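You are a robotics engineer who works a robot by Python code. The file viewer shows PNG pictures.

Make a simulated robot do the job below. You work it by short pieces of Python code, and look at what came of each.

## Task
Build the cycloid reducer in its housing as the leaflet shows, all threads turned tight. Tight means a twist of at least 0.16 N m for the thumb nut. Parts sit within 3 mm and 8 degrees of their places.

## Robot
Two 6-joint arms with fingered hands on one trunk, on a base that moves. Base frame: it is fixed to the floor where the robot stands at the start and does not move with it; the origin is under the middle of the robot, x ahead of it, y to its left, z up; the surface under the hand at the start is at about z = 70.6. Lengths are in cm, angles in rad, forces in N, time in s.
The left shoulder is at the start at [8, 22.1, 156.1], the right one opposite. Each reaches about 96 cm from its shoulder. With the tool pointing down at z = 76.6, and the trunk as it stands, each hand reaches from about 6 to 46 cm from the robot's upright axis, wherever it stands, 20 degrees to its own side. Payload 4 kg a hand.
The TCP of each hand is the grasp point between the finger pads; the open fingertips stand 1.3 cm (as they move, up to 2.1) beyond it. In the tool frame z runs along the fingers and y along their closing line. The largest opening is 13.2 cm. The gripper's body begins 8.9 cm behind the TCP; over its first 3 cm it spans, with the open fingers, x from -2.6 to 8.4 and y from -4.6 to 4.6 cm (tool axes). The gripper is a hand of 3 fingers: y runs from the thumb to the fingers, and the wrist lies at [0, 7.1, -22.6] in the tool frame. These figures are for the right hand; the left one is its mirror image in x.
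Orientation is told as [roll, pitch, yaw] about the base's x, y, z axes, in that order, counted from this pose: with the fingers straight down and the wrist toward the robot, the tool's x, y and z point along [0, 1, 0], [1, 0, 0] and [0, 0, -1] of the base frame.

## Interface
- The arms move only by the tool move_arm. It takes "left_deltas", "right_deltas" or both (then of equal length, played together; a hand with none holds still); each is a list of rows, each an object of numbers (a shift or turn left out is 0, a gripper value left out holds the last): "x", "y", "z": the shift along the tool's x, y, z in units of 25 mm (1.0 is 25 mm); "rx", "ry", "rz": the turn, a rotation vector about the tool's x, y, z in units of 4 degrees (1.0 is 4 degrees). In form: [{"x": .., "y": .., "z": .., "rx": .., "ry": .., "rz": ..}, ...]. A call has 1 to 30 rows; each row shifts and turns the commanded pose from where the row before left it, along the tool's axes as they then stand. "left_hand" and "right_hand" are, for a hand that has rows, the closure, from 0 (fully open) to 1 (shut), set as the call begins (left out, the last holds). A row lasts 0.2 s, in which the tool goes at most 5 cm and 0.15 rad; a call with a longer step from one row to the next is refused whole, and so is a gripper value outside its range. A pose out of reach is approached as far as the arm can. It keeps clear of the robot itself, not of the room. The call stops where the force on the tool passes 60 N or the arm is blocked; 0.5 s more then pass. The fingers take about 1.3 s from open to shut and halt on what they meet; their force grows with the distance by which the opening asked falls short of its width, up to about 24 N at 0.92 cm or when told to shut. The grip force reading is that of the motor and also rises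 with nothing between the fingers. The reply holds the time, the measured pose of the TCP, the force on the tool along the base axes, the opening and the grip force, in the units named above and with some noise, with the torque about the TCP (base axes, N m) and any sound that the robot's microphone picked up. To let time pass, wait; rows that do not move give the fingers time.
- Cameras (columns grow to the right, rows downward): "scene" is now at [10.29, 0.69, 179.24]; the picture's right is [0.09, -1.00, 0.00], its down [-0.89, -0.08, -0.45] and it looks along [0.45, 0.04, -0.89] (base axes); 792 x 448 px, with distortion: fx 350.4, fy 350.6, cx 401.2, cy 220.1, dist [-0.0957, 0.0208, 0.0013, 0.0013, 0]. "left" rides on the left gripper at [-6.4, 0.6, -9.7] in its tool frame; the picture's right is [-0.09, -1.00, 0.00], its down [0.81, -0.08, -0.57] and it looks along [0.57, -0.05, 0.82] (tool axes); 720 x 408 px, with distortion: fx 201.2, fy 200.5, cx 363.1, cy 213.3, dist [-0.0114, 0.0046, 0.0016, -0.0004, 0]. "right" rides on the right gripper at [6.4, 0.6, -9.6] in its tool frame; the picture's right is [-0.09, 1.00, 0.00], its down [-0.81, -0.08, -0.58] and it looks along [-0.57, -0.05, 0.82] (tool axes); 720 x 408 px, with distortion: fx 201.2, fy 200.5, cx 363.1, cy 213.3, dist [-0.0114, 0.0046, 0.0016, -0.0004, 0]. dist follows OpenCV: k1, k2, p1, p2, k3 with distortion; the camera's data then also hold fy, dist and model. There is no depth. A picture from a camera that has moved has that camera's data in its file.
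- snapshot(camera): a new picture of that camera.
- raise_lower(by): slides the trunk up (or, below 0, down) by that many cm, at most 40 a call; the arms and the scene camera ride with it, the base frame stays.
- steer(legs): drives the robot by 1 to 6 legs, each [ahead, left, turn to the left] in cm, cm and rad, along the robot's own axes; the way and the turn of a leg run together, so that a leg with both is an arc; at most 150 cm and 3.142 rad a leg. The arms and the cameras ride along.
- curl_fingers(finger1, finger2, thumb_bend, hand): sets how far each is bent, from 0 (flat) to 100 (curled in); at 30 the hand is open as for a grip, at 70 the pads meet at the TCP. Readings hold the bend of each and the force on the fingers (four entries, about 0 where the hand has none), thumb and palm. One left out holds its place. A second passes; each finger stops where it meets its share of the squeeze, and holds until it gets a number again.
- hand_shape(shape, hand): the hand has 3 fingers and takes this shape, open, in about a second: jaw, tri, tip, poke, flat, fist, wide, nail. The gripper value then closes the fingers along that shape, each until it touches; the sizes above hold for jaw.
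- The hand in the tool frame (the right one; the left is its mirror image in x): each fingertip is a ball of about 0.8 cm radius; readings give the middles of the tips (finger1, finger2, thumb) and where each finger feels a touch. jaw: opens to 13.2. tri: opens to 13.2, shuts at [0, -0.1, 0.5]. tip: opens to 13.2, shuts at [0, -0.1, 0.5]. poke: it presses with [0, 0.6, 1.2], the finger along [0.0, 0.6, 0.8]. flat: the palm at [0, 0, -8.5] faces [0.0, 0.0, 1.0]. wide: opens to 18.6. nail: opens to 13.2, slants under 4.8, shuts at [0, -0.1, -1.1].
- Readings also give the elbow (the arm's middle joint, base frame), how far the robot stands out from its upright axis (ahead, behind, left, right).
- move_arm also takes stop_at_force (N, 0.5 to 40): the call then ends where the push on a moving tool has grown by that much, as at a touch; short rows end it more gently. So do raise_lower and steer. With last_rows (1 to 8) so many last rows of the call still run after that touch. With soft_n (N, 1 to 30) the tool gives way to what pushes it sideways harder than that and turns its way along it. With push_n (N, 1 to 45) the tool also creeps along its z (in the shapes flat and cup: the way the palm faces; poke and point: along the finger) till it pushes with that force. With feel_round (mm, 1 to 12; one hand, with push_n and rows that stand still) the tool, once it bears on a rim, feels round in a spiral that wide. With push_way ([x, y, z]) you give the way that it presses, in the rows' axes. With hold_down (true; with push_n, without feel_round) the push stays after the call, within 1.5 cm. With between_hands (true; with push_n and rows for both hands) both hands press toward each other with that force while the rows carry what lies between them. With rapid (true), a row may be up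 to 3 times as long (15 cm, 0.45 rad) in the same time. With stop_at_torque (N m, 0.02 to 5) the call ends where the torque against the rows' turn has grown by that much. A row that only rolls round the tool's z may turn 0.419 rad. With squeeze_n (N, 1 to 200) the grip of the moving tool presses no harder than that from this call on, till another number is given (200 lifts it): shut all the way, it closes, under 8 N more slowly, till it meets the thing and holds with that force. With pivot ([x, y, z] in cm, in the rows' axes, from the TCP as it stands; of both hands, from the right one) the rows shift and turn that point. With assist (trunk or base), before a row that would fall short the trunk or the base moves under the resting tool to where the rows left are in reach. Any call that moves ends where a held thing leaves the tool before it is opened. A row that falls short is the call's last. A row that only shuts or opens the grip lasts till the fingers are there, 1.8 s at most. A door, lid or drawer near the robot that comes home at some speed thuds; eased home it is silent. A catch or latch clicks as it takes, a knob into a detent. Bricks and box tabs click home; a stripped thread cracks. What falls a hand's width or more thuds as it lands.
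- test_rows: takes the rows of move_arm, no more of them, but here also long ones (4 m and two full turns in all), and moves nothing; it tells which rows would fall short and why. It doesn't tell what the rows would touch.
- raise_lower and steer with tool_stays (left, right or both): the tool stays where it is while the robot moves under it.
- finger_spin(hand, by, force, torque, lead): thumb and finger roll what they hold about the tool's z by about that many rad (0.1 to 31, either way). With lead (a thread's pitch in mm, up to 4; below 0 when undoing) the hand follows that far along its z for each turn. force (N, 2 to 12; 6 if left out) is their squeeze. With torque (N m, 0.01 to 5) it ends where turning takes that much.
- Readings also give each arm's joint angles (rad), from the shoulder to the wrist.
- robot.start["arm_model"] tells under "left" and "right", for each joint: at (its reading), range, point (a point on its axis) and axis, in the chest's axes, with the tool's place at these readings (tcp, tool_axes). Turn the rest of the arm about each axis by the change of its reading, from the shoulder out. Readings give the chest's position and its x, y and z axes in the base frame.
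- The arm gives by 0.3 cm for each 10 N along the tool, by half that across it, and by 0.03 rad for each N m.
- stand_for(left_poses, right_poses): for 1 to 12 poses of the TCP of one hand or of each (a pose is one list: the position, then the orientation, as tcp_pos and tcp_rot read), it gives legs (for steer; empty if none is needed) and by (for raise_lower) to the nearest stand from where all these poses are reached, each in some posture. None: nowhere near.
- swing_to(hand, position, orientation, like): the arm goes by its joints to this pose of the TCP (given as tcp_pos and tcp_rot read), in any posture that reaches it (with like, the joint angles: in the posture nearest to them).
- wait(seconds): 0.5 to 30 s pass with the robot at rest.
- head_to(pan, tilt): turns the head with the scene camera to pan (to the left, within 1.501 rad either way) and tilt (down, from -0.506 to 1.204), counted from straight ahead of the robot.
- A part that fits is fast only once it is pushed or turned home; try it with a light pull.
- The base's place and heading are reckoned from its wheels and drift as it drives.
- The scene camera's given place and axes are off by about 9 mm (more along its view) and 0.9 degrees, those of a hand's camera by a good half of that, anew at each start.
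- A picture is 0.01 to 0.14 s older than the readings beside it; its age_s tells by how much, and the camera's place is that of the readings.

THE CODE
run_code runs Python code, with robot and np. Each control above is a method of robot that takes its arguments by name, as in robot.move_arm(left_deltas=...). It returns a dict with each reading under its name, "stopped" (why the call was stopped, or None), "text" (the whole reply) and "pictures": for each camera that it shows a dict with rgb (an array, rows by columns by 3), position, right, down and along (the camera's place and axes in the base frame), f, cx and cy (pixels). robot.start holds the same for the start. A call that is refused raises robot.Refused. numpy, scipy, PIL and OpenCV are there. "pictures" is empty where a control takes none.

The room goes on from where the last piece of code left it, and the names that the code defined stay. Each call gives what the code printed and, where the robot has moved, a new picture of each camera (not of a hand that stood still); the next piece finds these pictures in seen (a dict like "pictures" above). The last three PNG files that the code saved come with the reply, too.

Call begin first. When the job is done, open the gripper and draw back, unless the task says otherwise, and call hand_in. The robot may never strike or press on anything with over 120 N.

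Request:
begin()

```text
The code runs in /workdir/runs/start0.
t: 0.0
left_tcp_pos: [30.82, 71.78, 102.79]
left_tcp_rot: [0.0, 0.003, 0.001]
left_ft_force: [0.6, -0.2, -0.3]
left_wrist_torque: [0.04, 0.02, -0.01]
left_gripper_width: 13.2
left_grip_force: 0.0
left_shape: jaw
left_bend: [30.0, 30.0, 30.0]
left_finger forces: [0.0, 0.1, 0.0, 0.0, 0.0, 0.1]
left_fingertips: [[-1.24, 7.43, 0.44], [1.2, 7.4, 0.47], [-0.01, -7.5, 0.42]]
left_joint angles: [1.033, 0.572, 0.0, 1.075, -0.641, -1.969, -1.19]
left_elbow: [19.94, 42.08, 126.7]
right_tcp_pos: [51.47, -55.51, 98.45]
right_tcp_rot: [0.0, -0.001, -0.001]
right_ft_force: [0.4, -0.6, 0.1]
right_wrist_torque: [-0.01, -0.01, -0.01]
right_gripper_width: 13.21
right_grip_force: 0.0
right_shape: jaw
right_bend: [30.0, 30.0, 30.0]
right_finger forces: [0.0, 0.0, 0.0, 0.0, 0.0, 0.0]
right_fingertips: [[1.28, 7.39, 0.49], [-1.29, 7.37, 0.47], [-0.06, -7.52, 0.36]]
right_joint angles: [0.588, 0.696, 0.0, 0.733, -0.403, -2.005, -0.651]
right_elbow: [30.44, -37.09, 129.59]
trunk travel left (down, up): [-81.4, 2.6]
robot x, y, heading: [0.03, 0.4, -0.003]
stands out: [65.1, 29.0, 77.0, 61.0]
chest position: [0.36, 0.06, 156.1]
chest axes: [[1.0, 0.0, -0.0025], [0.0, 1.0, -0.0004], [0.0025, 0.0004, 1.0]]
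head pan, tilt: [0.091, 1.103]
at 0 s; pictures: scene, right, left
```

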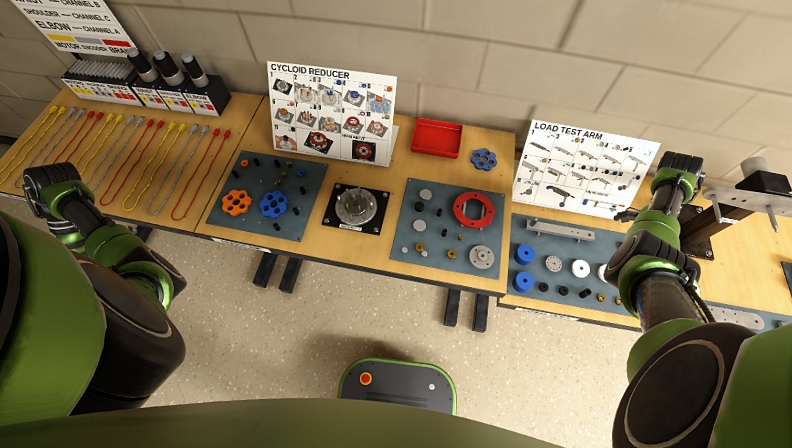

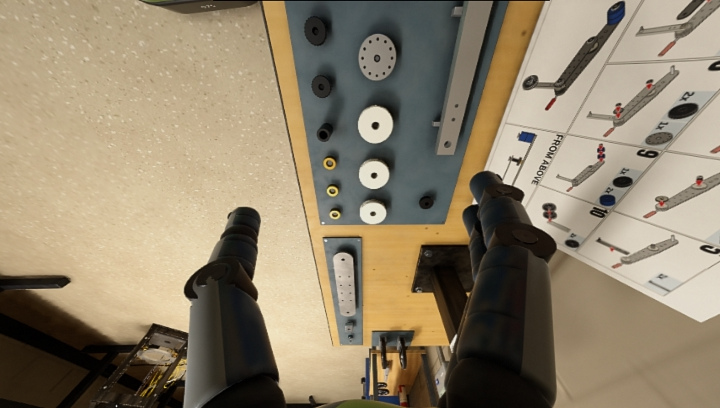

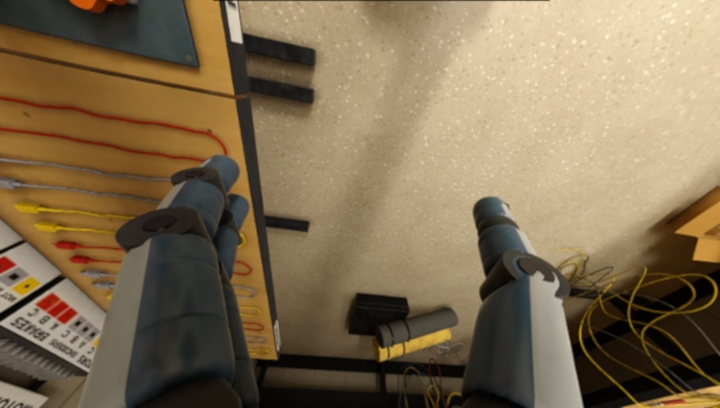

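```python
import cv2, json, os, time
from PIL import Image
print(robot.start.keys())
print(robot.start['pictures'].keys())
p=robot.start['pictures']['scene']
print({k:v for k,v in p.items() if k!='rgb'})
print({k:v for k,v in robot.start['pictures']['right'].items() if k!='rgb'})
print(robot.start['arm_model'])
def crop(p,x0,y0,x1,y1,s,name):
    im=p['rgb'] if isinstance(p,dict) else p
    c=np.asarray(im)[y0:y1,x0:x1]
    c=cv2.resize(c,None,fx=s,fy=s,interpolation=cv2.INTER_CUBIC)
    Image.fromarray(c).save(name)
crop(p,190,50,530,310,4,'a.png')
print([m for m in dir(robot) if not m.startswith('_')])
```

```text
dict_keys(['stopped', 'text', 't', 'left_tcp_pos', 'left_tcp_rot', 'left_ft_force', 'left_wrist_torque', 'left_gripper_width', 'left_grip_force', 'left_shape', 'left_bend', 'left_finger forces', 'left_fingertips', 'left_joint angles', 'left_elbow', 'right_tcp_pos', 'right_tcp_rot', 'right_ft_force', 'right_wrist_torque', 'right_gripper_width', 'right_grip_force', 'right_shape', 'right_bend', 'right_finger forces', 'right_fingertips', 'right_joint angles', 'right_elbow', 'trunk travel left (down, up)', 'robot x, y, heading', 'stands out', 'chest position', 'chest axes', 'head pan, tilt', 'pictures', 'arm_model'])
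dict_keys(['scene', 'right', 'left'])
{'position': array([ 10.29,   0.69, 179.24]), 'right': array([ 9.060e-02, -9.959e-01,  2.000e-04]), 'down': array([-0.8899, -0.081 , -0.4488]), 'along': array([ 0.447 ,  0.0405, -0.8936]), 'f': 350.4, 'cx': 401.2, 'cy': 220.1, 'fy': 350.6, 'dist': array([-0.0957,  0.0208,  0.0013,  0.0013,  0.    ]), 'model': 'radial', 'age_s': 0.037}
{'position': array([ 51.87, -49.25, 108.29]), 'right': array([ 0.9956, -0.0938, -0.0015]), 'down': array([-0.0759, -0.8146,  0.5751]), 'along': array([-0.0552, -0.5724, -0.8181]), 'f': 201.2, 'cx': 363.1, 'cy': 213.3, 'fy': 200.5, 'dist': array([-0.0114,  0.0046,  0.0016, -0.0004,  0.    ]), 'model': 'radial', 'age_s': 0.048}
{'left': {'at': [1.03271, 0.57212, 0.0, 1.07565, -0.64019, -1.96838, -1.18979], 'range': [[-1.8675, 1.8675], [-1.15192, 2.16421], [0.0, 0.0], [0.03491, 2.56563], [-2.86234, 2.86234], [-2.00713, 2.00713], [-3.00197, 3.00197]], 'point': [[7.58, 22.02, 10.4], [7.61, 22.02, 0.04], [10.75, 27.25, -9.41], [19.72, 42.2, -29.39], [25.47, 51.83, -32.32], [37.35, 71.74, -30.49], [32.88, 71.74, -35.87]], 'axis': [[-0.0025, -0.0004, 1.0], [0.8587, -0.5125, 0.0019], [0.0, 0.0, 0.0], [0.8587, -0.5125, 0.0019], [-0.5108, -0.8561, -0.0785], [0.7137, -0.3714, -0.5939], [0.6397, 0.0, 0.7686]], 'slides': [False, False, False, False, False, False, False], 'tcp': [30.37, 71.74, -53.08], 'tool_axes': [[-0.0004, 1.0, 0.0003], [1.0, 0.0004, 0.004], [0.004, 0.0003, -1.0]]}, 'right': {'at': [0.58853, 0.69726, 0.0, 0.73321, -0.40335, -2.00538, -0.65083], 'range': [[-1.8675, 1.8675], [-1.15192, 2.16421], [0.0, 0.0], [0.03491, 2.56563], [-2.86234, 2.86234], [-2.00713, 2.00713], [-3.00197, 3.00197]], 'point': [[7.58, -22.15, 10.38], [7.61, -22.15, 0.02], [13.64, -26.15, -8.59], [30.12, -37.12, -26.24], [38.71,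 -42.83, -31.51], [57.87, -55.61, -34.72], [53.39, -55.61, -40.1]], 'axis': [[0.0025, 0.0004, -1.0], [-0.5551, -0.8318, -0.0017], [0.0, 0.0, 0.0], [-0.5551, -0.8318, -0.0017], [0.824, -0.5496, -0.138], [-0.4658, -0.7957, 0.3872], [-0.6395, 0.0003, -0.7688]], 'slides': [False, False, False, False, False, False, False], 'tcp': [50.9, -55.61, -57.31], 'tool_axes': [[0.0, 1.0, 0.0004], [1.0, 0.0, 0.0043], [0.0043, 0.0004, -1.0]]}}
['Refused', 'start']
at 0 s; pictures: a.png
```

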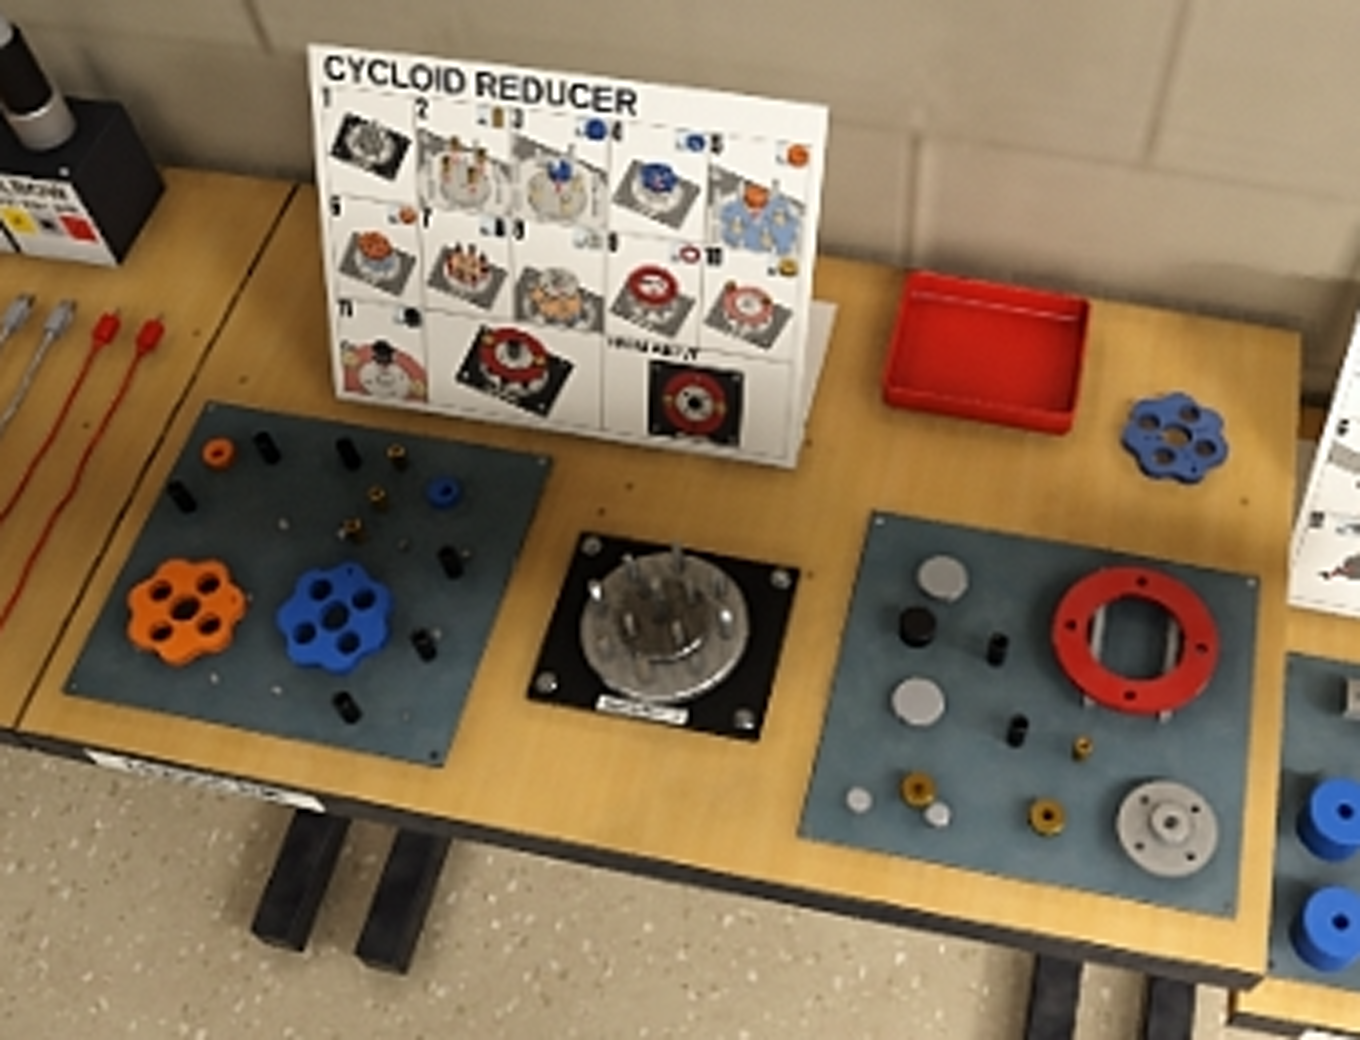

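```python
from scipy.spatial.transform import Rotation as Rot
np.set_printoptions(precision=3,suppress=True,linewidth=150)
R0=np.array([[0,1,0],[1,0,0],[0,0,-1.]]).T
def rpy2R(rpy): return Rot.from_euler('xyz',rpy).as_matrix()@R0
def R2rpy(R): return Rot.from_matrix(R@R0.T).as_euler('xyz')
def Kof(p): return np.array([[p['f'],0,p['cx']],[0,p['fy'],p['cy']],[0,0,1.]])
def Rc(p):
    M=np.array([p['right'],p['down'],p['along']]).T
    u,s,vt=np.linalg.svd(M); return u@vt
def ray(p,uv):
    uv=np.array(uv,float).reshape(-1,1,2)
    n=cv2.undistortPointsIter(uv,Kof(p),np.array(p['dist'],float),None,None,(3,50,1e-9)).reshape(-1,2)
    d=np.c_[n,np.ones(len(n))]@Rc(p).T
    return d/np.linalg.norm(d,axis=1)[:,None]
def unp(p,uv,z):
    d=ray(p,uv); o=np.array(p['position'])
    return np.squeeze(o+d*((z-o[2])/d[:,2])[:,None])
def proj(p,X):
    X=np.array(X,float).reshape(-1,3)
    c=(X-np.array(p['position']))@Rc(p)
    uv,_=cv2.projectPoints(c,np.zeros(3),np.zeros(3),Kof(p),np.array(p['dist'],float))
    return np.squeeze(uv)
p=robot.start['pictures']['scene']
def c2(x,y): return (190+(x+.5)/4-.5,50+(y+.5)/4-.5)
for n,xy in dict(housing=(665,635),edgeL=(0,730),edgeR=(1262,975),backR=(1298,330),leafL=(337,400),leafR=(795,465),matL1=(65,690),matL2=(442,765),matL3=(550,458),matL4=(208,402),matR1=(800,835),matR2=(1232,915),matR3=(1258,578),matR4=(872,513),b1=(528,697),b2=(757,740),b3=(799,568),b4=(581,533)).items():
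    print(n,unp(p,c2(*xy),70.6))
```

```text
housing [67.801 21.999 70.6  ]
edgeL [53.177 79.768 70.6  ]
edgeR [ 41.751 -29.554  70.6  ]
backR [108.424 -36.219  70.6  ]
leafL [91.032 58.395 70.6  ]
leafR [86.991 12.511 70.6  ]
matL1 [57.561 75.041 70.6  ]
matL2 [53.668 39.123 70.6  ]
matL3 [85.806 35.844 70.6  ]
matL4 [89.866 71.535 70.6  ]
matR1 [50.253  8.134 70.6  ]
matR2 [ 46.517 -27.278  70.6  ]
matR3 [ 78.558 -30.672  70.6  ]
matR4 [82.251  4.831 70.6  ]
b1 [60.679 32.987 70.6  ]
b2 [58.444 12.674 70.6  ]
b3 [75.731 10.923 70.6  ]
b4 [77.706 31.355 70.6  ]
at 0 s; pictures: none, as the robot has not moved
```

```python
r=robot.head_to(pan=1.1,tilt=1.0); Image.fromarray(r['pictures']['scene']['rgb']).save('a.png')
r=robot.head_to(pan=-1.0,tilt=1.0); Image.fromarray(r['pictures']['scene']['rgb']).save('b.png')
r=robot.head_to(pan=0.2,tilt=1.2)
p=robot.start['pictures']['scene']
for z in (0,20,30,40): print(z,unp(p,(400,357),z),unp(p,(340,390),z),unp(p,(455,390),z))
print(unp(p,[(258,286),(285,293),(450,326),(480,332)],0))
AM=robot.start['arm_model']
def fk(side,q,full=False):
    m=AM[side]; R=np.eye(3); t=np.zeros(3); pts=[];axs=[]
    for i in range(7):
        a=np.array(m['axis'][i]); pt=np.array(m['point'][i])
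        pts.append(R@pt+t); axs.append(R@a)
        if i==2: continue
        Ri=Rot.from_rotvec(a/np.linalg.norm(a)*(q[i]-m['at'][i])).as_matrix()
        t=R@(pt-Ri@pt)+t; R=R@Ri
    P=R@np.array(m['tcp'])+t; Rt=R@np.array(m['tool_axes']).T
    return (P,Rt,np.array(pts),np.array(axs)) if full else (P,Rt)
def ik(side,P,R,q0,it=60):
    q=np.array(q0,float); rg=np.array(AM[side]['range'])
    for k in range(it):
        p_,R_,pts,axs=fk(side,q,True)
        e=np.r_[(P-p_)/30,Rot.from_matrix(R@R_.T).as_rotvec()]
        if np.linalg.norm(e)<1e-4: break
        J=np.vstack([np.cross(axs,p_-pts).T/30,axs.T])
        dq=J.T@np.linalg.solve(J@J.T+1e-4*np.eye(6),e)
        dq*=min(1,0.5/max(1e-9,np.abs(dq).max()))
        q=np.clip(q+dq,rg[:,0],rg[:,1])
    return q,np.linalg.norm(e)
print(fk('right',r['right_joint angles']),r['chest position'])
```

```text
Traceback (most recent call last):
  File "code3", line 2, in <module>
    r=robot.head_to(pan=1.1,tilt=1.0); Image.fromarray(r['pictures']['scene']['rgb']).save('a.png')
                                                       ~~~~~~~~~~~~~^^^^^^^^^
KeyError: 'scene'
at 2 s; pictures: scene
```

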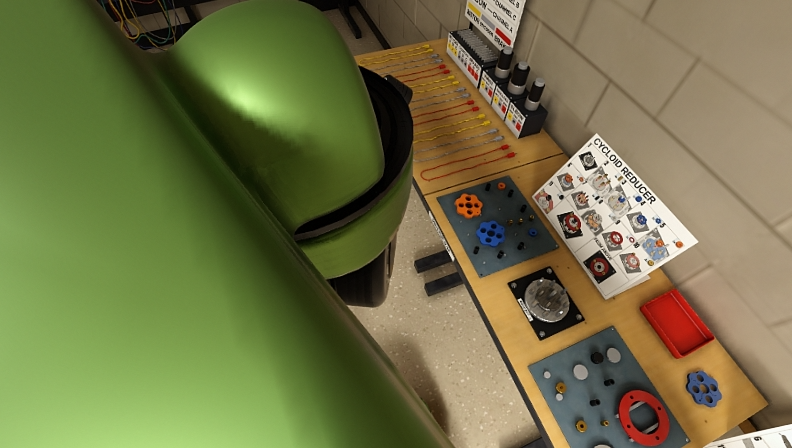

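```python
r=robot.head_to(pan=0.2,tilt=1.1)
s=robot.snapshot(camera='scene'); print(s.keys(), s['text'])
p=robot.start['pictures']['scene']
for z in (0,20,30,40): print(z,unp(p,(400,357),z),unp(p,(340,390),z),unp(p,(455,390),z))
print(unp(p,[(258,286),(285,293),(450,326),(480,332)],0))
AM=robot.start['arm_model']
def fk(side,q,full=False):
    m=AM[side]; R=np.eye(3); t=np.zeros(3); pts=[];axs=[]
    for i in range(7):
        a=np.array(m['axis'][i]); pt=np.array(m['point'][i])
        pts.append(R@pt+t); axs.append(R@a)
        if i==2: continue
        Ri=Rot.from_rotvec(a/np.linalg.norm(a)*(q[i]-m['at'][i])).as_matrix()
        t=R@(pt-Ri@pt)+t; R=R@Ri
    P=R@np.array(m['tcp'])+t; Rt=R@np.array(m['tool_axes']).T
    return (P,Rt,np.array(pts),np.array(axs)) if full else (P,Rt)
def ik(side,P,R,q0,it=60):
    q=np.array(q0,float); rg=np.array(AM[side]['range'])
    for k in range(it):
        p_,R_,pts,axs=fk(side,q,True)
        e=np.r_[(P-p_)/30,Rot.from_matrix(R@R_.T).as_rotvec()]
        if np.linalg.norm(e)<1e-4: break
        J=np.vstack([np.cross(axs,p_-pts).T/30,axs.T])
        dq=J.T@np.linalg.solve(J@J.T+1e-4*np.eye(6),e)
        dq*=min(1,0.5/max(1e-9,np.abs(dq).max()))
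        q=np.clip(q+dq,rg[:,0],rg[:,1])
    return q,np.linalg.norm(e)
print(fk('right',r['right_joint angles']),r['chest position'])
```

```text
dict_keys(['stopped', 'text', 'taken', 'pictures']) taken
0 [26.122  2.715  0.   ] [ 8.543 29.414  0.   ] [ 13.546 -24.325   0.   ]
20 [24.356  2.489 20.   ] [ 8.738 26.209 20.   ] [ 13.182 -21.533  20.   ]
30 [23.472  2.376 30.   ] [ 8.836 24.607 30.   ] [ 13.001 -20.138  30.   ]
40 [22.589  2.263 40.   ] [ 8.933 23.004 40.   ] [ 12.819 -18.742  40.   ]
[[ 53.981  81.284   0.   ]
 [ 51.789  65.775   0.   ]
 [ 43.082 -20.891   0.   ]
 [ 41.357 -35.965   0.   ]]
(array([ 50.907, -55.587, -57.334]), array([[ 0.001,  1.   ,  0.004],
       [ 1.   , -0.001,  0.   ],
       [ 0.   ,  0.004, -1.   ]])) [0.36, 0.07, 156.1]
at 3 s; pictures: scene
```

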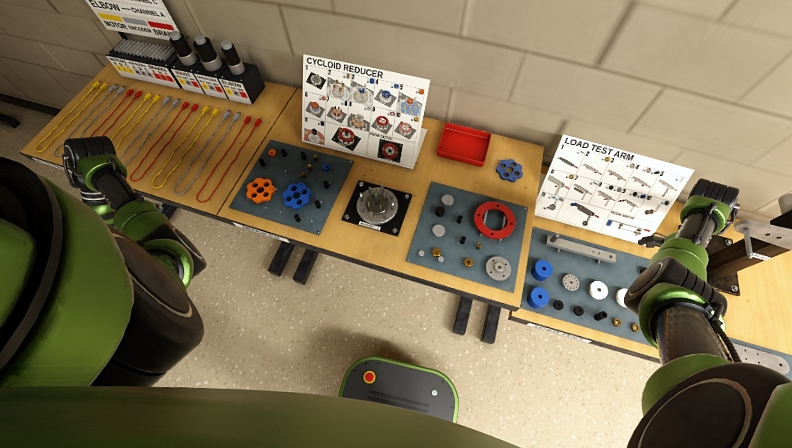

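```python
def yawrange(side,P):
    out=[]
    for yaw in np.radians(np.arange(-180,180,20)):
        R=rpy2R([0,0,yaw]); best=None
        for q0 in ([0,0.5,0,1.2,0,-1.2,0],[0,0.5,0,1.2,0,-1.2,2.2],[0,0.5,0,1.2,0,-1.2,-2.2]):
            q,e=ik(side,np.array(P,float),R,q0,40)
            if e<1e-3 and q[5]<0: best=q;break
        out.append(best)
    return out
for cz in (156,146,136,126):
  for x,y in ((40,0),(52,0),(52,-22),(62,-40),(40,-40),(66,0)):
    o=yawrange('right',[x,y,74-cz])
    print(cz,x,y,' '.join('  -- ' if q is None else '%5.2f'%q[5] for q in o))
print(np.arange(-180,180,20))
o=yawrange('right',[52,0,74-136])
for a,q in zip(np.arange(-180,180,20),o): print(a,q)
```

```text
156 40 0 -0.59 -0.36 -0.29 -0.48 -0.72 -0.94 -1.10   --    --    --    --    --    --    --    --  -1.13 -1.02 -0.82
156 52 0   --    --    --    --    --    --    --    --    --    --    --    --    --    --    --    --    --    -- 
156 52 -22   --  -0.35 -0.58   --    --    --    --    --    --    --    --    --    --    --    --    --  -0.58 -0.36
156 62 -40   --    --    --    --    --    --    --    --    --    --    --    --    --    --    --    --    --    -- 
156 40 -40 -0.54 -0.78 -1.00 -1.18 -1.27   --    --    --    --    --    --  -1.28 -1.19 -1.02 -0.81 -0.56 -0.34 -0.33
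156 66 0   --    --    --    --    --    --    --    --    --    --    --    --    --    --    --    --    --    -- 
146 40 0 -0.86 -0.68 -0.64 -0.77 -0.99 -1.22 -1.44 -1.62 -1.76 -1.86 -1.92 -1.93 -1.89 -1.81 -1.69 -1.52 -1.32 -1.09
146 52 0 -0.72 -0.59 -0.62 -0.78 -0.99 -1.19 -1.34   --    --    --    --    --    --    --  -1.39 -1.30 -1.12 -0.92
146 52 -22   --  -0.70 -0.90 -1.12 -1.33 -1.51 -1.64 -1.72 -1.76 -1.76 -1.76 -1.73 -1.64 -1.51 -1.33 -1.12 -0.90 -0.71
146 62 -40 -0.50 -0.65   --    --    --    --    --    --    --    --    --    --    --    --    --  -0.67 -0.52   -- 
146 40 -40 -0.81 -1.04 -1.27 -1.49 -1.67 -1.81 -1.91 -1.96 -1.96 -1.91 -1.82 -1.68 -1.51 -1.30 -1.06 -0.83 -0.66 -0.65
146 66 0   --    --    --    --    --    --    --    --    --    --    --    --    --    --    --    --    --    -- 
136 40 0 -1.12 -0.97 -0.94 -1.04 -1.23 -1.45 -1.68 -1.88   --    --    --    --    --    --  -1.96 -1.77 -1.55 -1.33
136 52 0 -1.01 -0.91 -0.93 -1.06 -1.25 -1.46 -1.66 -1.83 -1.96   --    --    --    --  -1.92 -1.77 -1.59 -1.39 -1.19
136 52 -22   --  -0.99 -1.16 -1.36 -1.58 -1.78 -1.95   --    --    --    --    --  -1.95 -1.78 -1.58 -1.37 -1.16 -0.99
136 62 -40 -0.87 -1.02 -1.20 -1.38 -1.52   --    --    --    --    --    --    --  -1.54 -1.41 -1.23 -1.05 -0.89   -- 
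136 40 -40 -1.07 -1.27 -1.50 -1.72 -1.92   --    --    --    --    --    --  -1.94 -1.75 -1.53 -1.30 -1.09 -0.95 -0.94
136 66 0 -0.78   --  -0.77 -0.91 -1.06   --    --    --    --    --    --    --    --    --    --    --  -1.07 -0.92
126 40 0 -1.38 -1.25   --  -1.31 -1.48 -1.68 -1.89   --    --    --    --    --    --    --    --  -1.99 -1.78 -1.57
126 52 0 -1.28   --  -1.22 -1.32 -1.49 -1.69 -1.88   --    --    --    --    --    --    --  -2.01 -1.82 -1.62 -1.43
126 52 -22   --  -1.27 -1.41 -1.59 -1.80 -2.00   --    --    --    --    --    --    --  -2.00 -1.80 -1.60 -1.41 -1.27
126 62 -40 -1.16 -1.28 -1.45 -1.63 -1.81 -1.96   --    --    --    --    --  -1.99 -1.84 -1.66 -1.48 -1.30 -1.17   -- 
126 40 -40 -1.34 -1.52 -1.73 -1.94   --    --    --    --    --    --    --    --  -1.96 -1.75 -1.54 -1.35 -1.24 -1.23
126 66 0 -1.09   --  -1.08 -1.20 -1.36 -1.53 -1.67   --    --    --    --    --    --    --  -1.68 -1.54 -1.37 -1.21
[-180 -160 -140 -120 -100  -80  -60  -40  -20    0   20   40   60   80  100  120  140  160]
-180 [-0.536  0.141  0.     1.454 -0.397 -1.01  -2.494]
-160 [-0.482  0.119  0.     1.482 -0.107 -0.912 -2.973]
-140 [-0.425  0.124  0.     1.476  0.218 -0.934  2.799]
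-120 [-0.374  0.155  0.     1.436  0.477 -1.065  2.348]
-100 [-0.338  0.208  0.     1.367  0.63  -1.255  1.982]
-80 [-0.322  0.276  0.     1.273  0.694 -1.462  1.672]
-60 [-0.323  0.353  0.     1.162  0.685 -1.658  1.382]
-40 [-0.34   0.429  0.     1.045  0.61  -1.827  1.09 ]
-20 [-0.369  0.499  0.     0.934  0.475 -1.956  0.781]
0 None
20 None
40 None
60 None
80 [-0.569  0.476  0.     0.971 -0.526 -1.917 -0.89 ]
100 [-0.594  0.403  0.     1.087 -0.641 -1.773 -1.192]
120 [-0.606  0.325  0.     1.203 -0.694 -1.593 -1.482]
140 [-0.601  0.251  0.     1.308 -0.68  -1.39  -1.775]
160 [-0.577  0.187  0.     1.394 -0.587 -1.185 -2.101]
at 3 s; pictures: none, as the robot has not moved
```

```python
r=robot.steer(legs=[[4,27.2,0],[10.5,0,-0.101]])
print(r['text'])
```

```text
t: 7.1
left_tcp_pos: [51.95, 94.95, 102.83]
left_tcp_rot: [-0.002, 0.0, -0.097]
left_ft_force: [0.3, -0.2, 0.0]
left_wrist_torque: [-0.01, 0.01, -0.03]
left_gripper_width: 13.2
left_grip_force: 0.0
left_shape: jaw
left_bend: [30.0, 30.0, 30.0]
left_finger forces: [0.0, 0.0, 0.0, 0.0, 0.0, 0.1]
left_fingertips: [[-1.24, 7.43, 0.44], [1.2, 7.4, 0.47], [-0.01, -7.5, 0.42]]
left_joint angles: [1.033, 0.572, 0.0, 1.073, -0.641, -1.969, -1.19]
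left_elbow: [38.47, 66.55, 127.0]
right_tcp_pos: [59.98, -33.84, 98.72]
right_tcp_rot: [-0.001, 0.0, -0.099]
right_ft_force: [-0.2, 0.5, -0.4]
right_wrist_torque: [0.0, -0.03, 0.02]
right_gripper_width: 13.21
right_grip_force: 0.1
right_shape: jaw
right_bend: [30.0, 30.0, 30.0]
right_finger forces: [0.0, 0.1, 0.0, 0.0, 0.0, 0.1]
right_fingertips: [[1.28, 7.39, 0.49], [-1.29, 7.37, 0.47], [-0.06, -7.52, 0.36]]
right_joint angles: [0.588, 0.698, 0.0, 0.73, -0.403, -2.005, -0.649]
right_elbow: [41.1, -13.57, 129.84]
trunk travel left (down, up): [-81.4, 2.6]
robot x, y, heading: [14.63, 26.58, -0.095]
stands out: [65.0, 29.0, 77.0, 61.0]
chest position: [14.59, 26.55, 156.06]
chest axes: [[0.9952, -0.0979, -0.0012], [0.0979, 0.9952, -0.0004], [0.0012, 0.0003, 1.0]]
head pan, tilt: [0.199, 1.1]
at 7 s; pictures: scene, right, left
```

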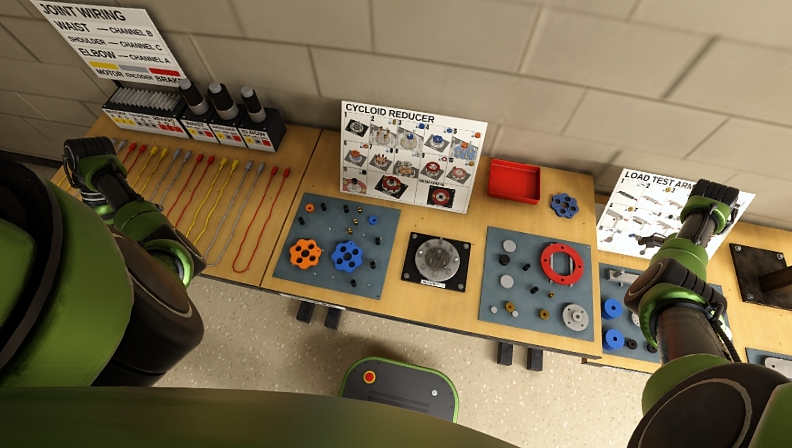

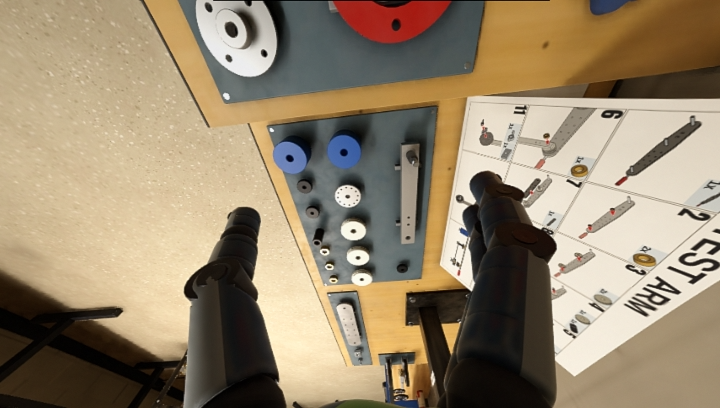

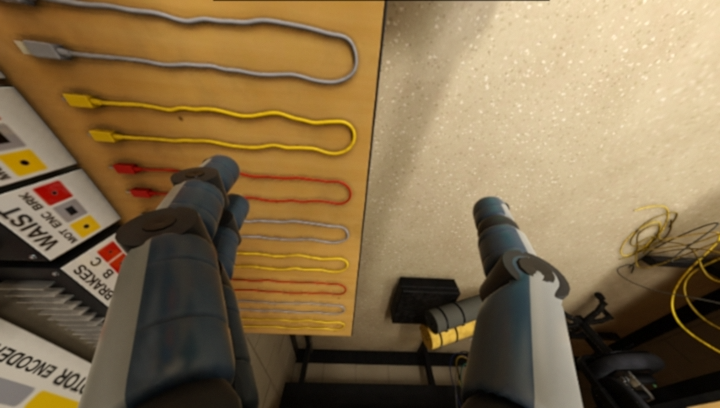

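```python
def tri(obs):
    A=np.zeros((3,3));b=np.zeros(3);L=[]
    for p,uv in obs:
        d=ray(p,uv)[0];o=np.array(p['position']);M=np.eye(3)-np.outer(d,d);A+=M;b+=M@o;L.append((M,o))
    X=np.linalg.solve(A,b)
    return X,[round(float(np.linalg.norm(M@(X-o))),2) for M,o in L]
p0=robot.start['pictures']['scene'];p1=seen['scene'];pr=seen['right']
print('topL',tri([(p0,(267,61)),(p1,(341,100))]))
print('topR',tri([(p0,(397,76)),(p1,(487,122))]))
print('botL',tri([(p0,(274,150)),(p1,(339,195))]))
print('botR',tri([(p0,(388.5,166)),(p1,(466,213))]))
print('matR corner',tri([(p0,(498,278.5)),(p1,(594,341)),(pr,(224,104))]))
print('matR corner2',tri([(p0,(504.5,194)),(p1,(593,247)),(pr,(475,72))]))
print('table corner',tri([(p0,(505,293.5)),(p1,(602,356)),(pr,(208,127))]))
print('housing',tri([(p0,(356,208.5)),(p1,(437,261))]))
```

```text
topL (array([ 99.832,  52.151, 105.278]), [0.33, 0.33])
topR (array([ 95.127,   9.815, 105.698]), [0.3, 0.3])
botL (array([81.808, 52.682, 81.667]), [0.8, 0.8])
botR (array([79.247, 11.465, 80.968]), [0.34, 0.34])
matR corner (array([ 43.166, -26.295,  78.676]), [1.17, 0.4, 1.22])
matR corner2 (array([ 73.436, -29.48 ,  78.588]), [0.99, 1.25, 1.16])
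table corner (array([ 39.097, -28.397,  78.264]), [1.08, 0.32, 1.28])
housing (array([61.787, 19.905, 81.473]), [0.22, 0.22])
at 7 s; pictures: none, as the robot has not moved
```

```python
H=-0.098
ST={'r':r}
def upd(r):
    if 'right_tcp_pos' in r: ST['r']=r
    return r
def pose(side):
    r=ST['r']; return np.array(r[side+'_tcp_pos'],float),rpy2R(r[side+'_tcp_rot'])
def chest():
    r=ST['r']; return np.array(r['chest position']),np.array(r['chest axes']).T
def qnow(side): return np.array(ST['r'][side+'_joint angles'])
def ikb(side,P,R,q0=None):
    c,A=chest(); return ik(side,A.T@(np.array(P,float)-c),A.T@R,qnow(side) if q0 is None else q0,100)
def fkb(side,q):
    c,A=chest(); P,R,pts,axs=fk(side,q,True); return A@P+c,A@R,pts@A.T+c
def mkrows(P0,Ra,P1,Rb,step=2.5,astep=0.1,n=None):
    P1=np.array(P1,float); rv=Rot.from_matrix(Ra.T@Rb).as_rotvec()
    if n is None: n=int(max(1,np.ceil(np.linalg.norm(P1-P0)/step),np.ceil(np.linalg.norm(rv)/astep)))
    rows=[];R=Ra.copy();dR=Rot.from_rotvec(rv/n).as_matrix()
    for i in range(n):
        d=R.T@((P1-P0)/n)/2.5; a=np.degrees(rv/n)/4
        rows.append(dict(x=float(d[0]),y=float(d[1]),z=float(d[2]),rx=float(a[0]),ry=float(a[1]),rz=float(a[2]))); R=R@dR
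    return rows
def brief(side,r=None):
    r=r or ST['r']
    print(side,'t',r['t'],'pos',r[side+'_tcp_pos'],'rot',r[side+'_tcp_rot'],'F',r[side+'_ft_force'],'T',r[side+'_wrist_torque'],'w',r[side+'_gripper_width'],'g',r[side+'_grip_force'],'stop',r['stopped'])
def mv(side,rows,hand=None,**kw):
    if hand is not None: kw[side+'_hand']=float(hand)
    return upd(robot.move_arm(**{side+'_deltas':rows},**kw))
def goto(side,P,R=None,step=2.5,astep=0.1,hand=None,**kw):
    P0,Ra=pose(side); R=Ra if R is None else R
    rows=mkrows(P0,Ra,P,R,step,astep)
    for i in range(0,len(rows),30):
        r=mv(side,rows[i:i+30],hand,**kw)
        if r['stopped']: print('STOPPED',r['stopped']);break
    return r
def Rd(yawdeg,pitchdeg=0):
    # yaw relative to the table's heading; pitch>0 tips the fingers away from the robot
    return Rot.from_euler('z',H).as_matrix()@Rot.from_euler('y',-np.radians(pitchdeg)).as_matrix()@rpy2R([0,0,np.radians(yawdeg)])
def snap(c): return robot.snapshot(camera=c)['pictures'][c]
def save(p,name,s=2):
    im=p['rgb'] if isinstance(p,dict) else p
    Image.fromarray(cv2.resize(np.asarray(im),None,fx=s,fy=s,interpolation=cv2.INTER_CUBIC)).save(name)
def jpath(side,q1,n=8):
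    q0=qnow(side)
    for t in np.linspace(0,1,n):
        P,R,pts=fkb(side,q0+(q1-q0)*t); print(P,'z',R[:,2],'wrist',pts[5],'elbow',pts[3])
Pt=np.array([55,5,104.]);Rt=Rd(90,20)
q,e=ikb('right',Pt,Rt,[0,0.4,0,1.2,-0.6,-1.5,-1.2]);print(q,e)
jpath('right',q)
```

```text
[-0.41  -0.218  0.     2.089 -0.793 -1.802 -1.253] 6.692430488999618e-05
[ 59.718 -33.752  98.66 ] z [ 0.002  0.    -1.   ] wrist [ 66.715 -34.443 121.23 ] elbow [ 40.924 -13.35  129.819]
[ 62.984 -27.534  97.254] z [ 0.046 -0.037 -0.998] wrist [ 68.949 -25.78  120.062] elbow [ 40.015  -8.315 126.519]
[ 64.768 -20.96   96.533] z [ 0.095 -0.061 -0.994] wrist [ 69.23  -17.082 119.423] elbow [ 37.794  -3.77  123.724]
[ 65.078 -14.42   96.53 ] z [ 0.145 -0.074 -0.987] wrist [ 67.649  -8.814 119.352] elbow [ 34.444  -0.05  121.48 ]
[64.023 -8.279 97.267] z [ 0.196 -0.077 -0.978] wrist [ 64.408  -1.394 119.879] elbow [ 30.23    2.572 119.827]
[61.805 -2.851 98.757] z [ 0.246 -0.07  -0.967] wrist [ 59.802   4.831 121.025] elbow [ 25.48    3.903 118.793]
[ 58.693   1.625 101.003] z [ 0.294 -0.056 -0.954] wrist [ 54.199   9.607 122.797] elbow [ 20.565   3.846 118.396]
[ 55.003   4.998 103.999] z [ 0.34  -0.033 -0.94 ] wrist [ 48.008  12.787 125.196] elbow [ 15.864   2.41  118.644]
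at 7 s; pictures: none, as the robot has not moved
```

```python
def swing(side,P,R,like=None):
    kw={} if like is None else dict(like=[float(v) for v in like])
    return upd(robot.swing_to(hand=side,position=[float(v) for v in P],orientation=[float(v) for v in R2rpy(R)],**kw))
r=swing('right',Pt,Rt,q);brief('right');print(qnow('right'))
upd(robot.head_to(pan=0,tilt=1.05))
save(snap('right'),'a.png')
```

```text
right t 10.8 pos [54.94, 5.02, 104.07] rot [-0.35, 0.002, 1.475] F [-0.5, -0.5, 0.8] T [0.0, -0.01, 0.0] w 13.21 g 0.0 stop None
[-0.412 -0.229  0.     2.101 -0.794 -1.799 -1.251]
at 12 s; pictures: scene, right, a.png
```

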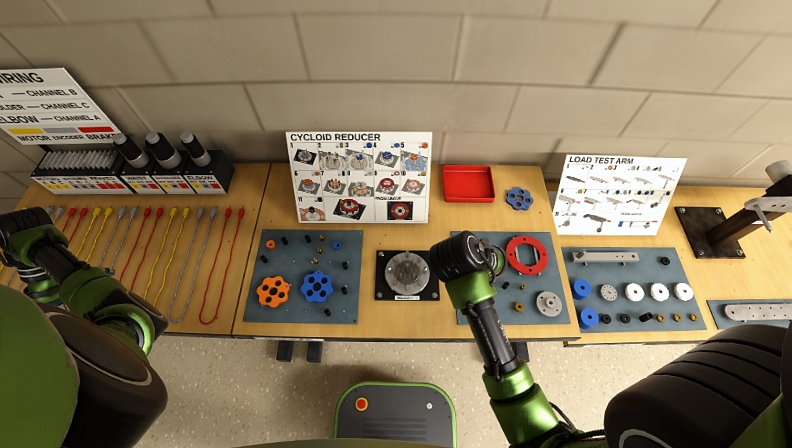

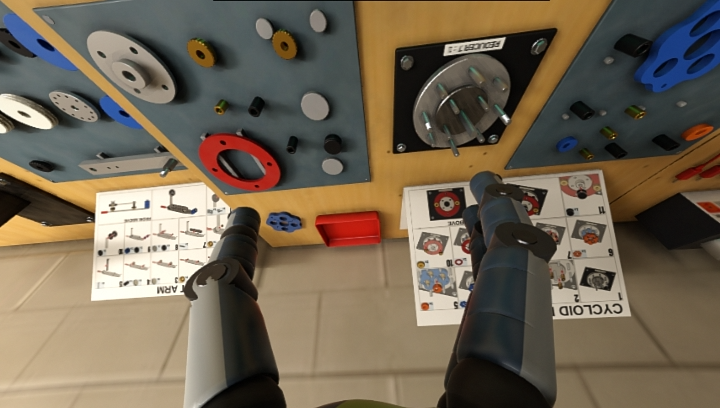

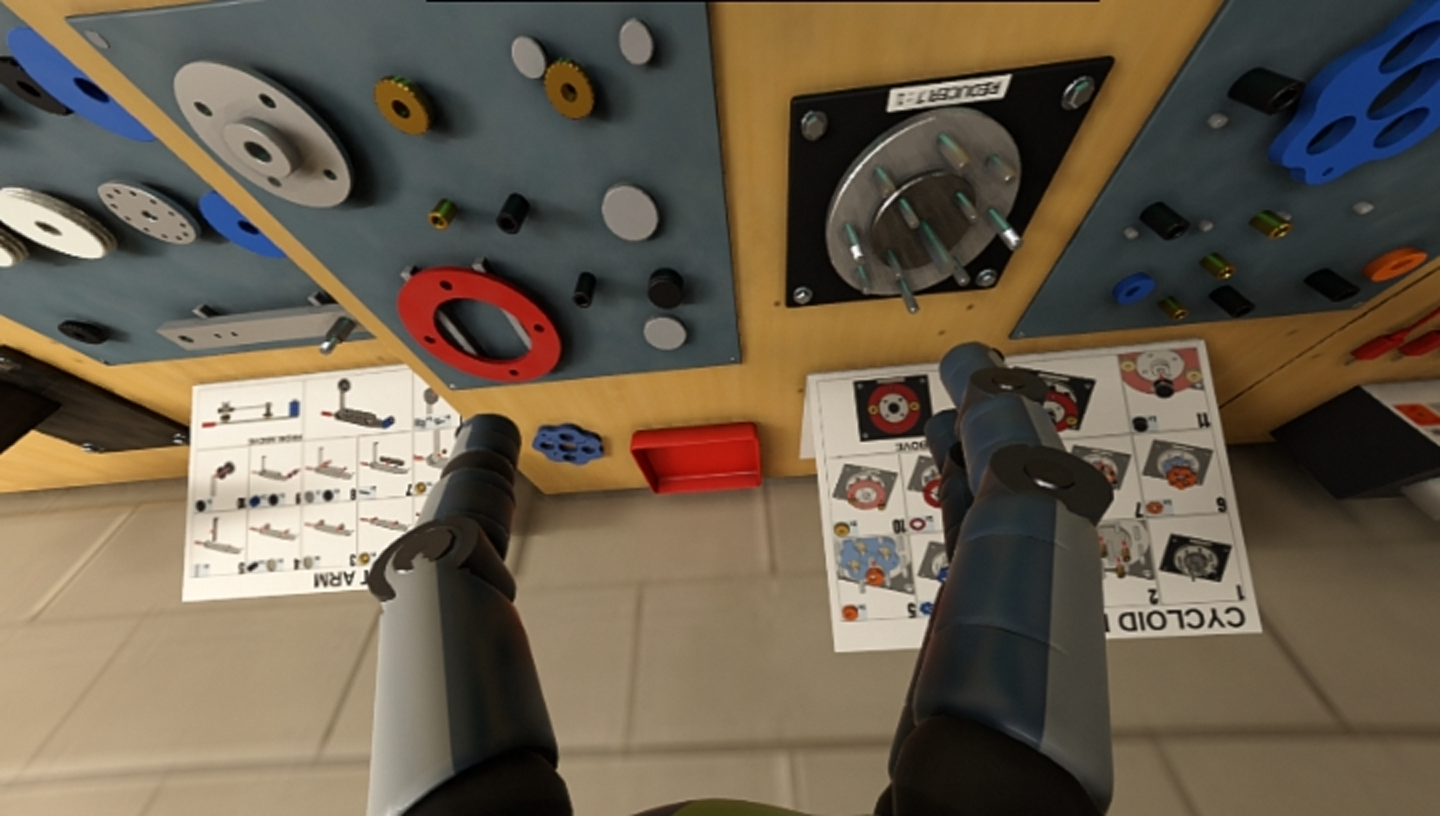

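```python
p2=seen['scene'];pr=seen['right']
LF={}
for n,a,b,c in (('TL',(341,100),(285.5,131.5),(631,316)),('TR',(487,122),(432,131.5),(417.5,326)),('BL',(339,195),(299,222),(602,170)),('BR',(466,213),(428,223),(406,187))):
    LF[n],e=tri([(p1,a),(p2,b),(pr,c)]);print(n,LF[n],e)
ex=(LF['TR']-LF['TL']+LF['BR']-LF['BL'])/2;ey=(LF['BL']-LF['TL']+LF['BR']-LF['TR'])/2
nrm=np.cross(ey,ex);nrm/=np.linalg.norm(nrm);print(ex,ey,nrm)
LC=sum(LF.values())/4
def lview(u,v,d,pitch=25):
    R=Rd(90,pitch); X=LC+ex*u+ey*v
    along=R@np.array([-0.57,-0.05,0.82]); cam=X-along*d
    return cam-R@np.array([6.4,0.6,-9.6]),R
for u,v,d in ((0,0,28),(-0.3,-0.2,18),(0.3,-0.2,18),(-0.3,0.3,18)):
    P,R=lview(u,v,d);print(P,(P-LC)@nrm,ikb('right',P,R))
```

```text
TL [ 99.055  51.774 106.15 ] [0.44, 0.12, 0.49]
TR [ 94.427   9.761 106.354] [0.39, 0.32, 0.66]
BL [83.769 53.463 79.583] [1.37, 0.48, 1.04]
BR [79.069 11.328 81.21 ] [0.42, 0.34, 0.75]
[ -4.664 -42.074   0.915] [-15.322   1.628 -25.856] [-0.853  0.106  0.512]
[ 74.916  33.778 101.392] 16.436843963267602 (array([-0.786,  0.655,  0.   ,  0.827, -0.764, -1.735, -0.654]), np.float64(1.6740351574384543e-06))
[ 87.921  44.733 101.266] 6.442395278857579 (array([-0.789,  1.088,  0.   ,  0.128, -0.665, -1.527, -0.478]), np.float64(0.45026291949974423))
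[ 85.123  19.488 101.815] 6.442395278857574 (array([-0.495,  0.717,  0.   ,  0.727, -0.804, -1.503, -0.833]), np.float64(1.1872463745737022e-05))
[80.26  45.547 88.338] 6.44239527885758 (array([-0.867,  0.937,  0.   ,  0.101, -0.632, -1.437, -0.323]), np.float64(0.5005736905681943))
at 12 s; pictures: none, as the robot has not moved
```

```python
Pl=np.array([48,78,110.]);Rl=Rd(-100,15)
q,e=ikb('left',Pl,Rl,[0.4,0.0,0,1.8,-0.7,-1.5,-1.5]);print(q,e)
jpath('left',q,5)
if e<1e-3:
    swing('left',Pl,Rl,q);brief('left')
    r=upd(robot.raise_lower(by=-10));brief('left');brief('right');print(r['chest position'])
    goto('right',[58,18,104],Rd(90,28))
    P,R=lview(0,0,28,32);goto('right',P,R);brief('right');print(qnow('right'))
    LV=[snap('right')];save(LV[-1]['rgb'][::-1,::-1],'a.png')
```

```text
[ 1.082 -0.185  0.     2.253 -0.029 -1.288 -2.736] 9.63662187666934e-07
[ 51.862  94.976 102.735] z [-0.    -0.003 -1.   ] wrist [ 58.901  94.355 125.298] elbow [ 38.42   66.722 126.564]
[ 52.775  90.383 101.494] z [ 0.177 -0.13  -0.976] wrist [ 54.782  89.902 125.047] elbow [ 34.692  62.056 122.674]
[ 52.045  85.658 102.418] z [ 0.245 -0.2   -0.949] wrist [ 50.201  84.528 125.962] elbow [ 30.724  56.789 119.976]
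[ 50.215  81.431 105.164] z [ 0.252 -0.171 -0.953] wrist [ 45.326  78.413 128.098] elbow [ 26.671  51.104 118.568]
[ 48.002  78.003 109.996] z [ 0.258 -0.025 -0.966] wrist [ 40.327  71.756 131.468] elbow [ 22.684  45.202 118.498]
left t 15.2 pos [47.97, 78.01, 109.95] rot [0.254, 0.045, -1.843] F [-0.3, -0.2, -0.5] T [0.0, 0.02, 0.0] w 13.2 g 0.0 stop None
left t 17.1 pos [48.06, 77.93, 100.04] rot [0.254, 0.045, -1.842] F [0.3, -0.6, -0.3] T [0.01, 0.01, 0.02] w 13.2 g 0.1 stop None
right t 17.1 pos [54.91, 4.96, 93.93] rot [-0.35, 0.0, 1.475] F [0.4, 0.0, 0.9] T [-0.02, 0.01, 0.0] w 13.21 g 0.2 stop None
[14.65, 26.61, 146.07]
right t 21.3 pos [73.78, 33.76, 99.91] rot [-0.556, 0.003, 1.471] F [0.3, -0.1, -0.3] T [0.0, 0.03, 0.04] w 13.21 g 0.1 stop None
[-0.834  0.545  0.     1.229 -0.888 -1.908 -0.778]
at 21 s; pictures: scene, right, left, a.png
```

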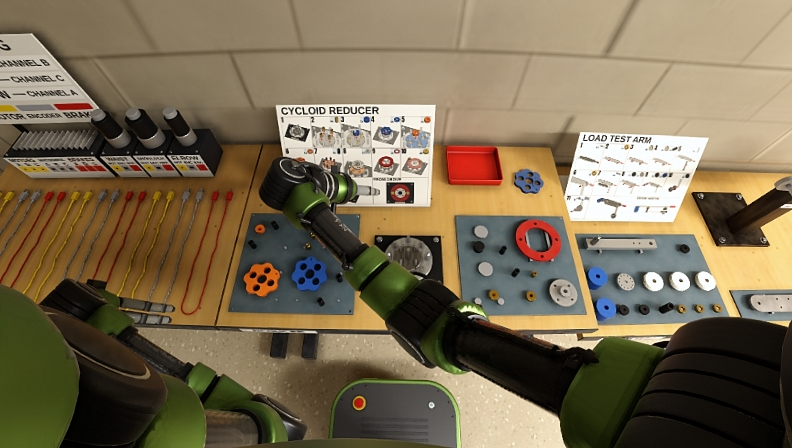

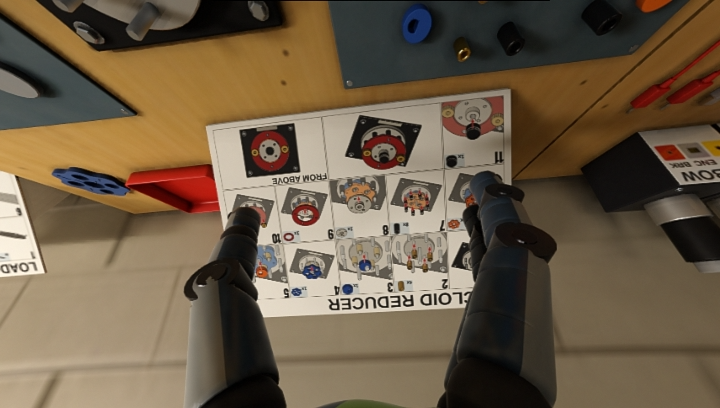

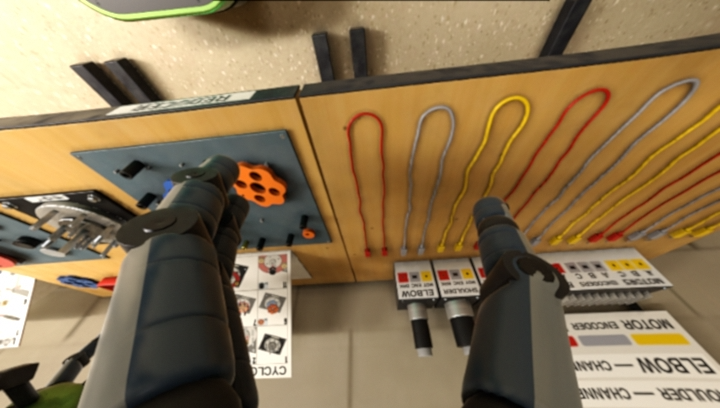

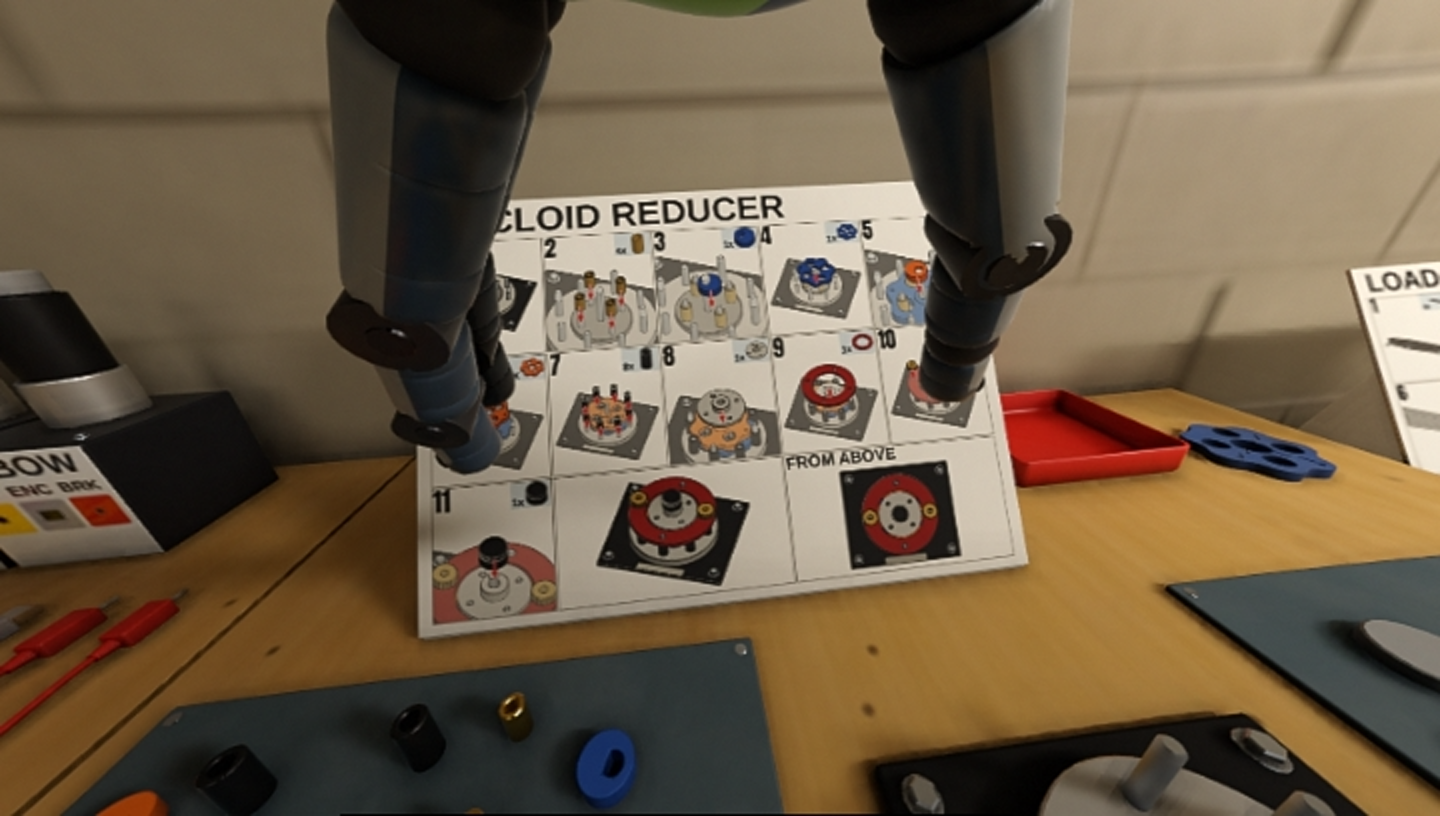

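```python
pc=LV[0]
def fl(x,y): return (719-((x+.5)/2-.5),407-((y+.5)/2-.5))
LF['BL'],e=tri([(pr,(602,170)),(pc,fl(418,637)),(p2,(299,222))]);print(LF['BL'],e)
LF['BR'],e=tri([(pr,(406,187)),(pc,fl(1027,564)),(p2,(428,223))]);print(LF['BR'],e)
ex=(LF['TR']-LF['TL']+LF['BR']-LF['BL'])/2;ey=(LF['BL']-LF['TL']+LF['BR']-LF['TR'])/2
nrm=np.cross(ey,ex);nrm/=np.linalg.norm(nrm);LC=sum(LF.values())/4
def lv(u,v,d,pitch=30,yaw=90):
    R=Rd(yaw,pitch); X=LC+ex*u+ey*v
    along=R@np.array([-0.57,-0.05,0.82]); cam=X-along*d
    P=cam-R@np.array([6.4,0.6,-9.6])
    tips=[(P+R@np.array(t)-LC)@nrm-0.8 for t in ([1.2,7.4,.5],[-1.2,7.4,.5],[0,-7.5,.4])]
    q,e=ikb('right',P,R)
    print(u,v,P,np.round(tips,1),q,round(e,4))
    return P,R,e
for a in ((-0.2,-0.2,16.5),(0.0,-0.2,16.5),(0.3,-0.2,16.5),(0.3,0.1,16.5),(0,0.1,16.5),(-0.25,0.1,16.5)): lv(*a)
```

```text
[84.804 53.395 79.462] [0.26, 0.49, 0.59]
[79.6   11.165 81.165] [0.44, 0.48, 0.73]
-0.2 -0.2 [ 88.839  40.317 100.181] [4.5 3.3 3.6] [-0.752  0.97   0.     0.535 -0.774 -1.689 -0.642] 0.2089
0.0 -0.2 [ 87.856  31.892 100.371] [4.5 3.3 3.6] [-0.661  1.098  0.     0.218 -0.833 -1.492 -0.569] 0.2344
0.3 -0.2 [ 86.381  19.256 100.658] [4.5 3.3 3.6] [-0.497  0.667  0.     1.049 -0.846 -1.637 -0.974] 0.0
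0.3 0.1 [82.019 19.709 92.876] [4.5 3.3 3.6] [-0.535  0.54   0.     1.04  -0.844 -1.575 -0.847] 0.0001
0 0.1 [83.494 32.346 92.59 ] [4.5 3.3 3.6] [-0.704  0.936  0.     0.312 -0.826 -1.476 -0.491] 0.127
-0.25 0.1 [84.723 42.876 92.351] [4.5 3.3 3.6] [-0.815  0.871  0.     0.535 -0.742 -1.665 -0.528] 0.2614
at 21 s; pictures: none, as the robot has not moved
```

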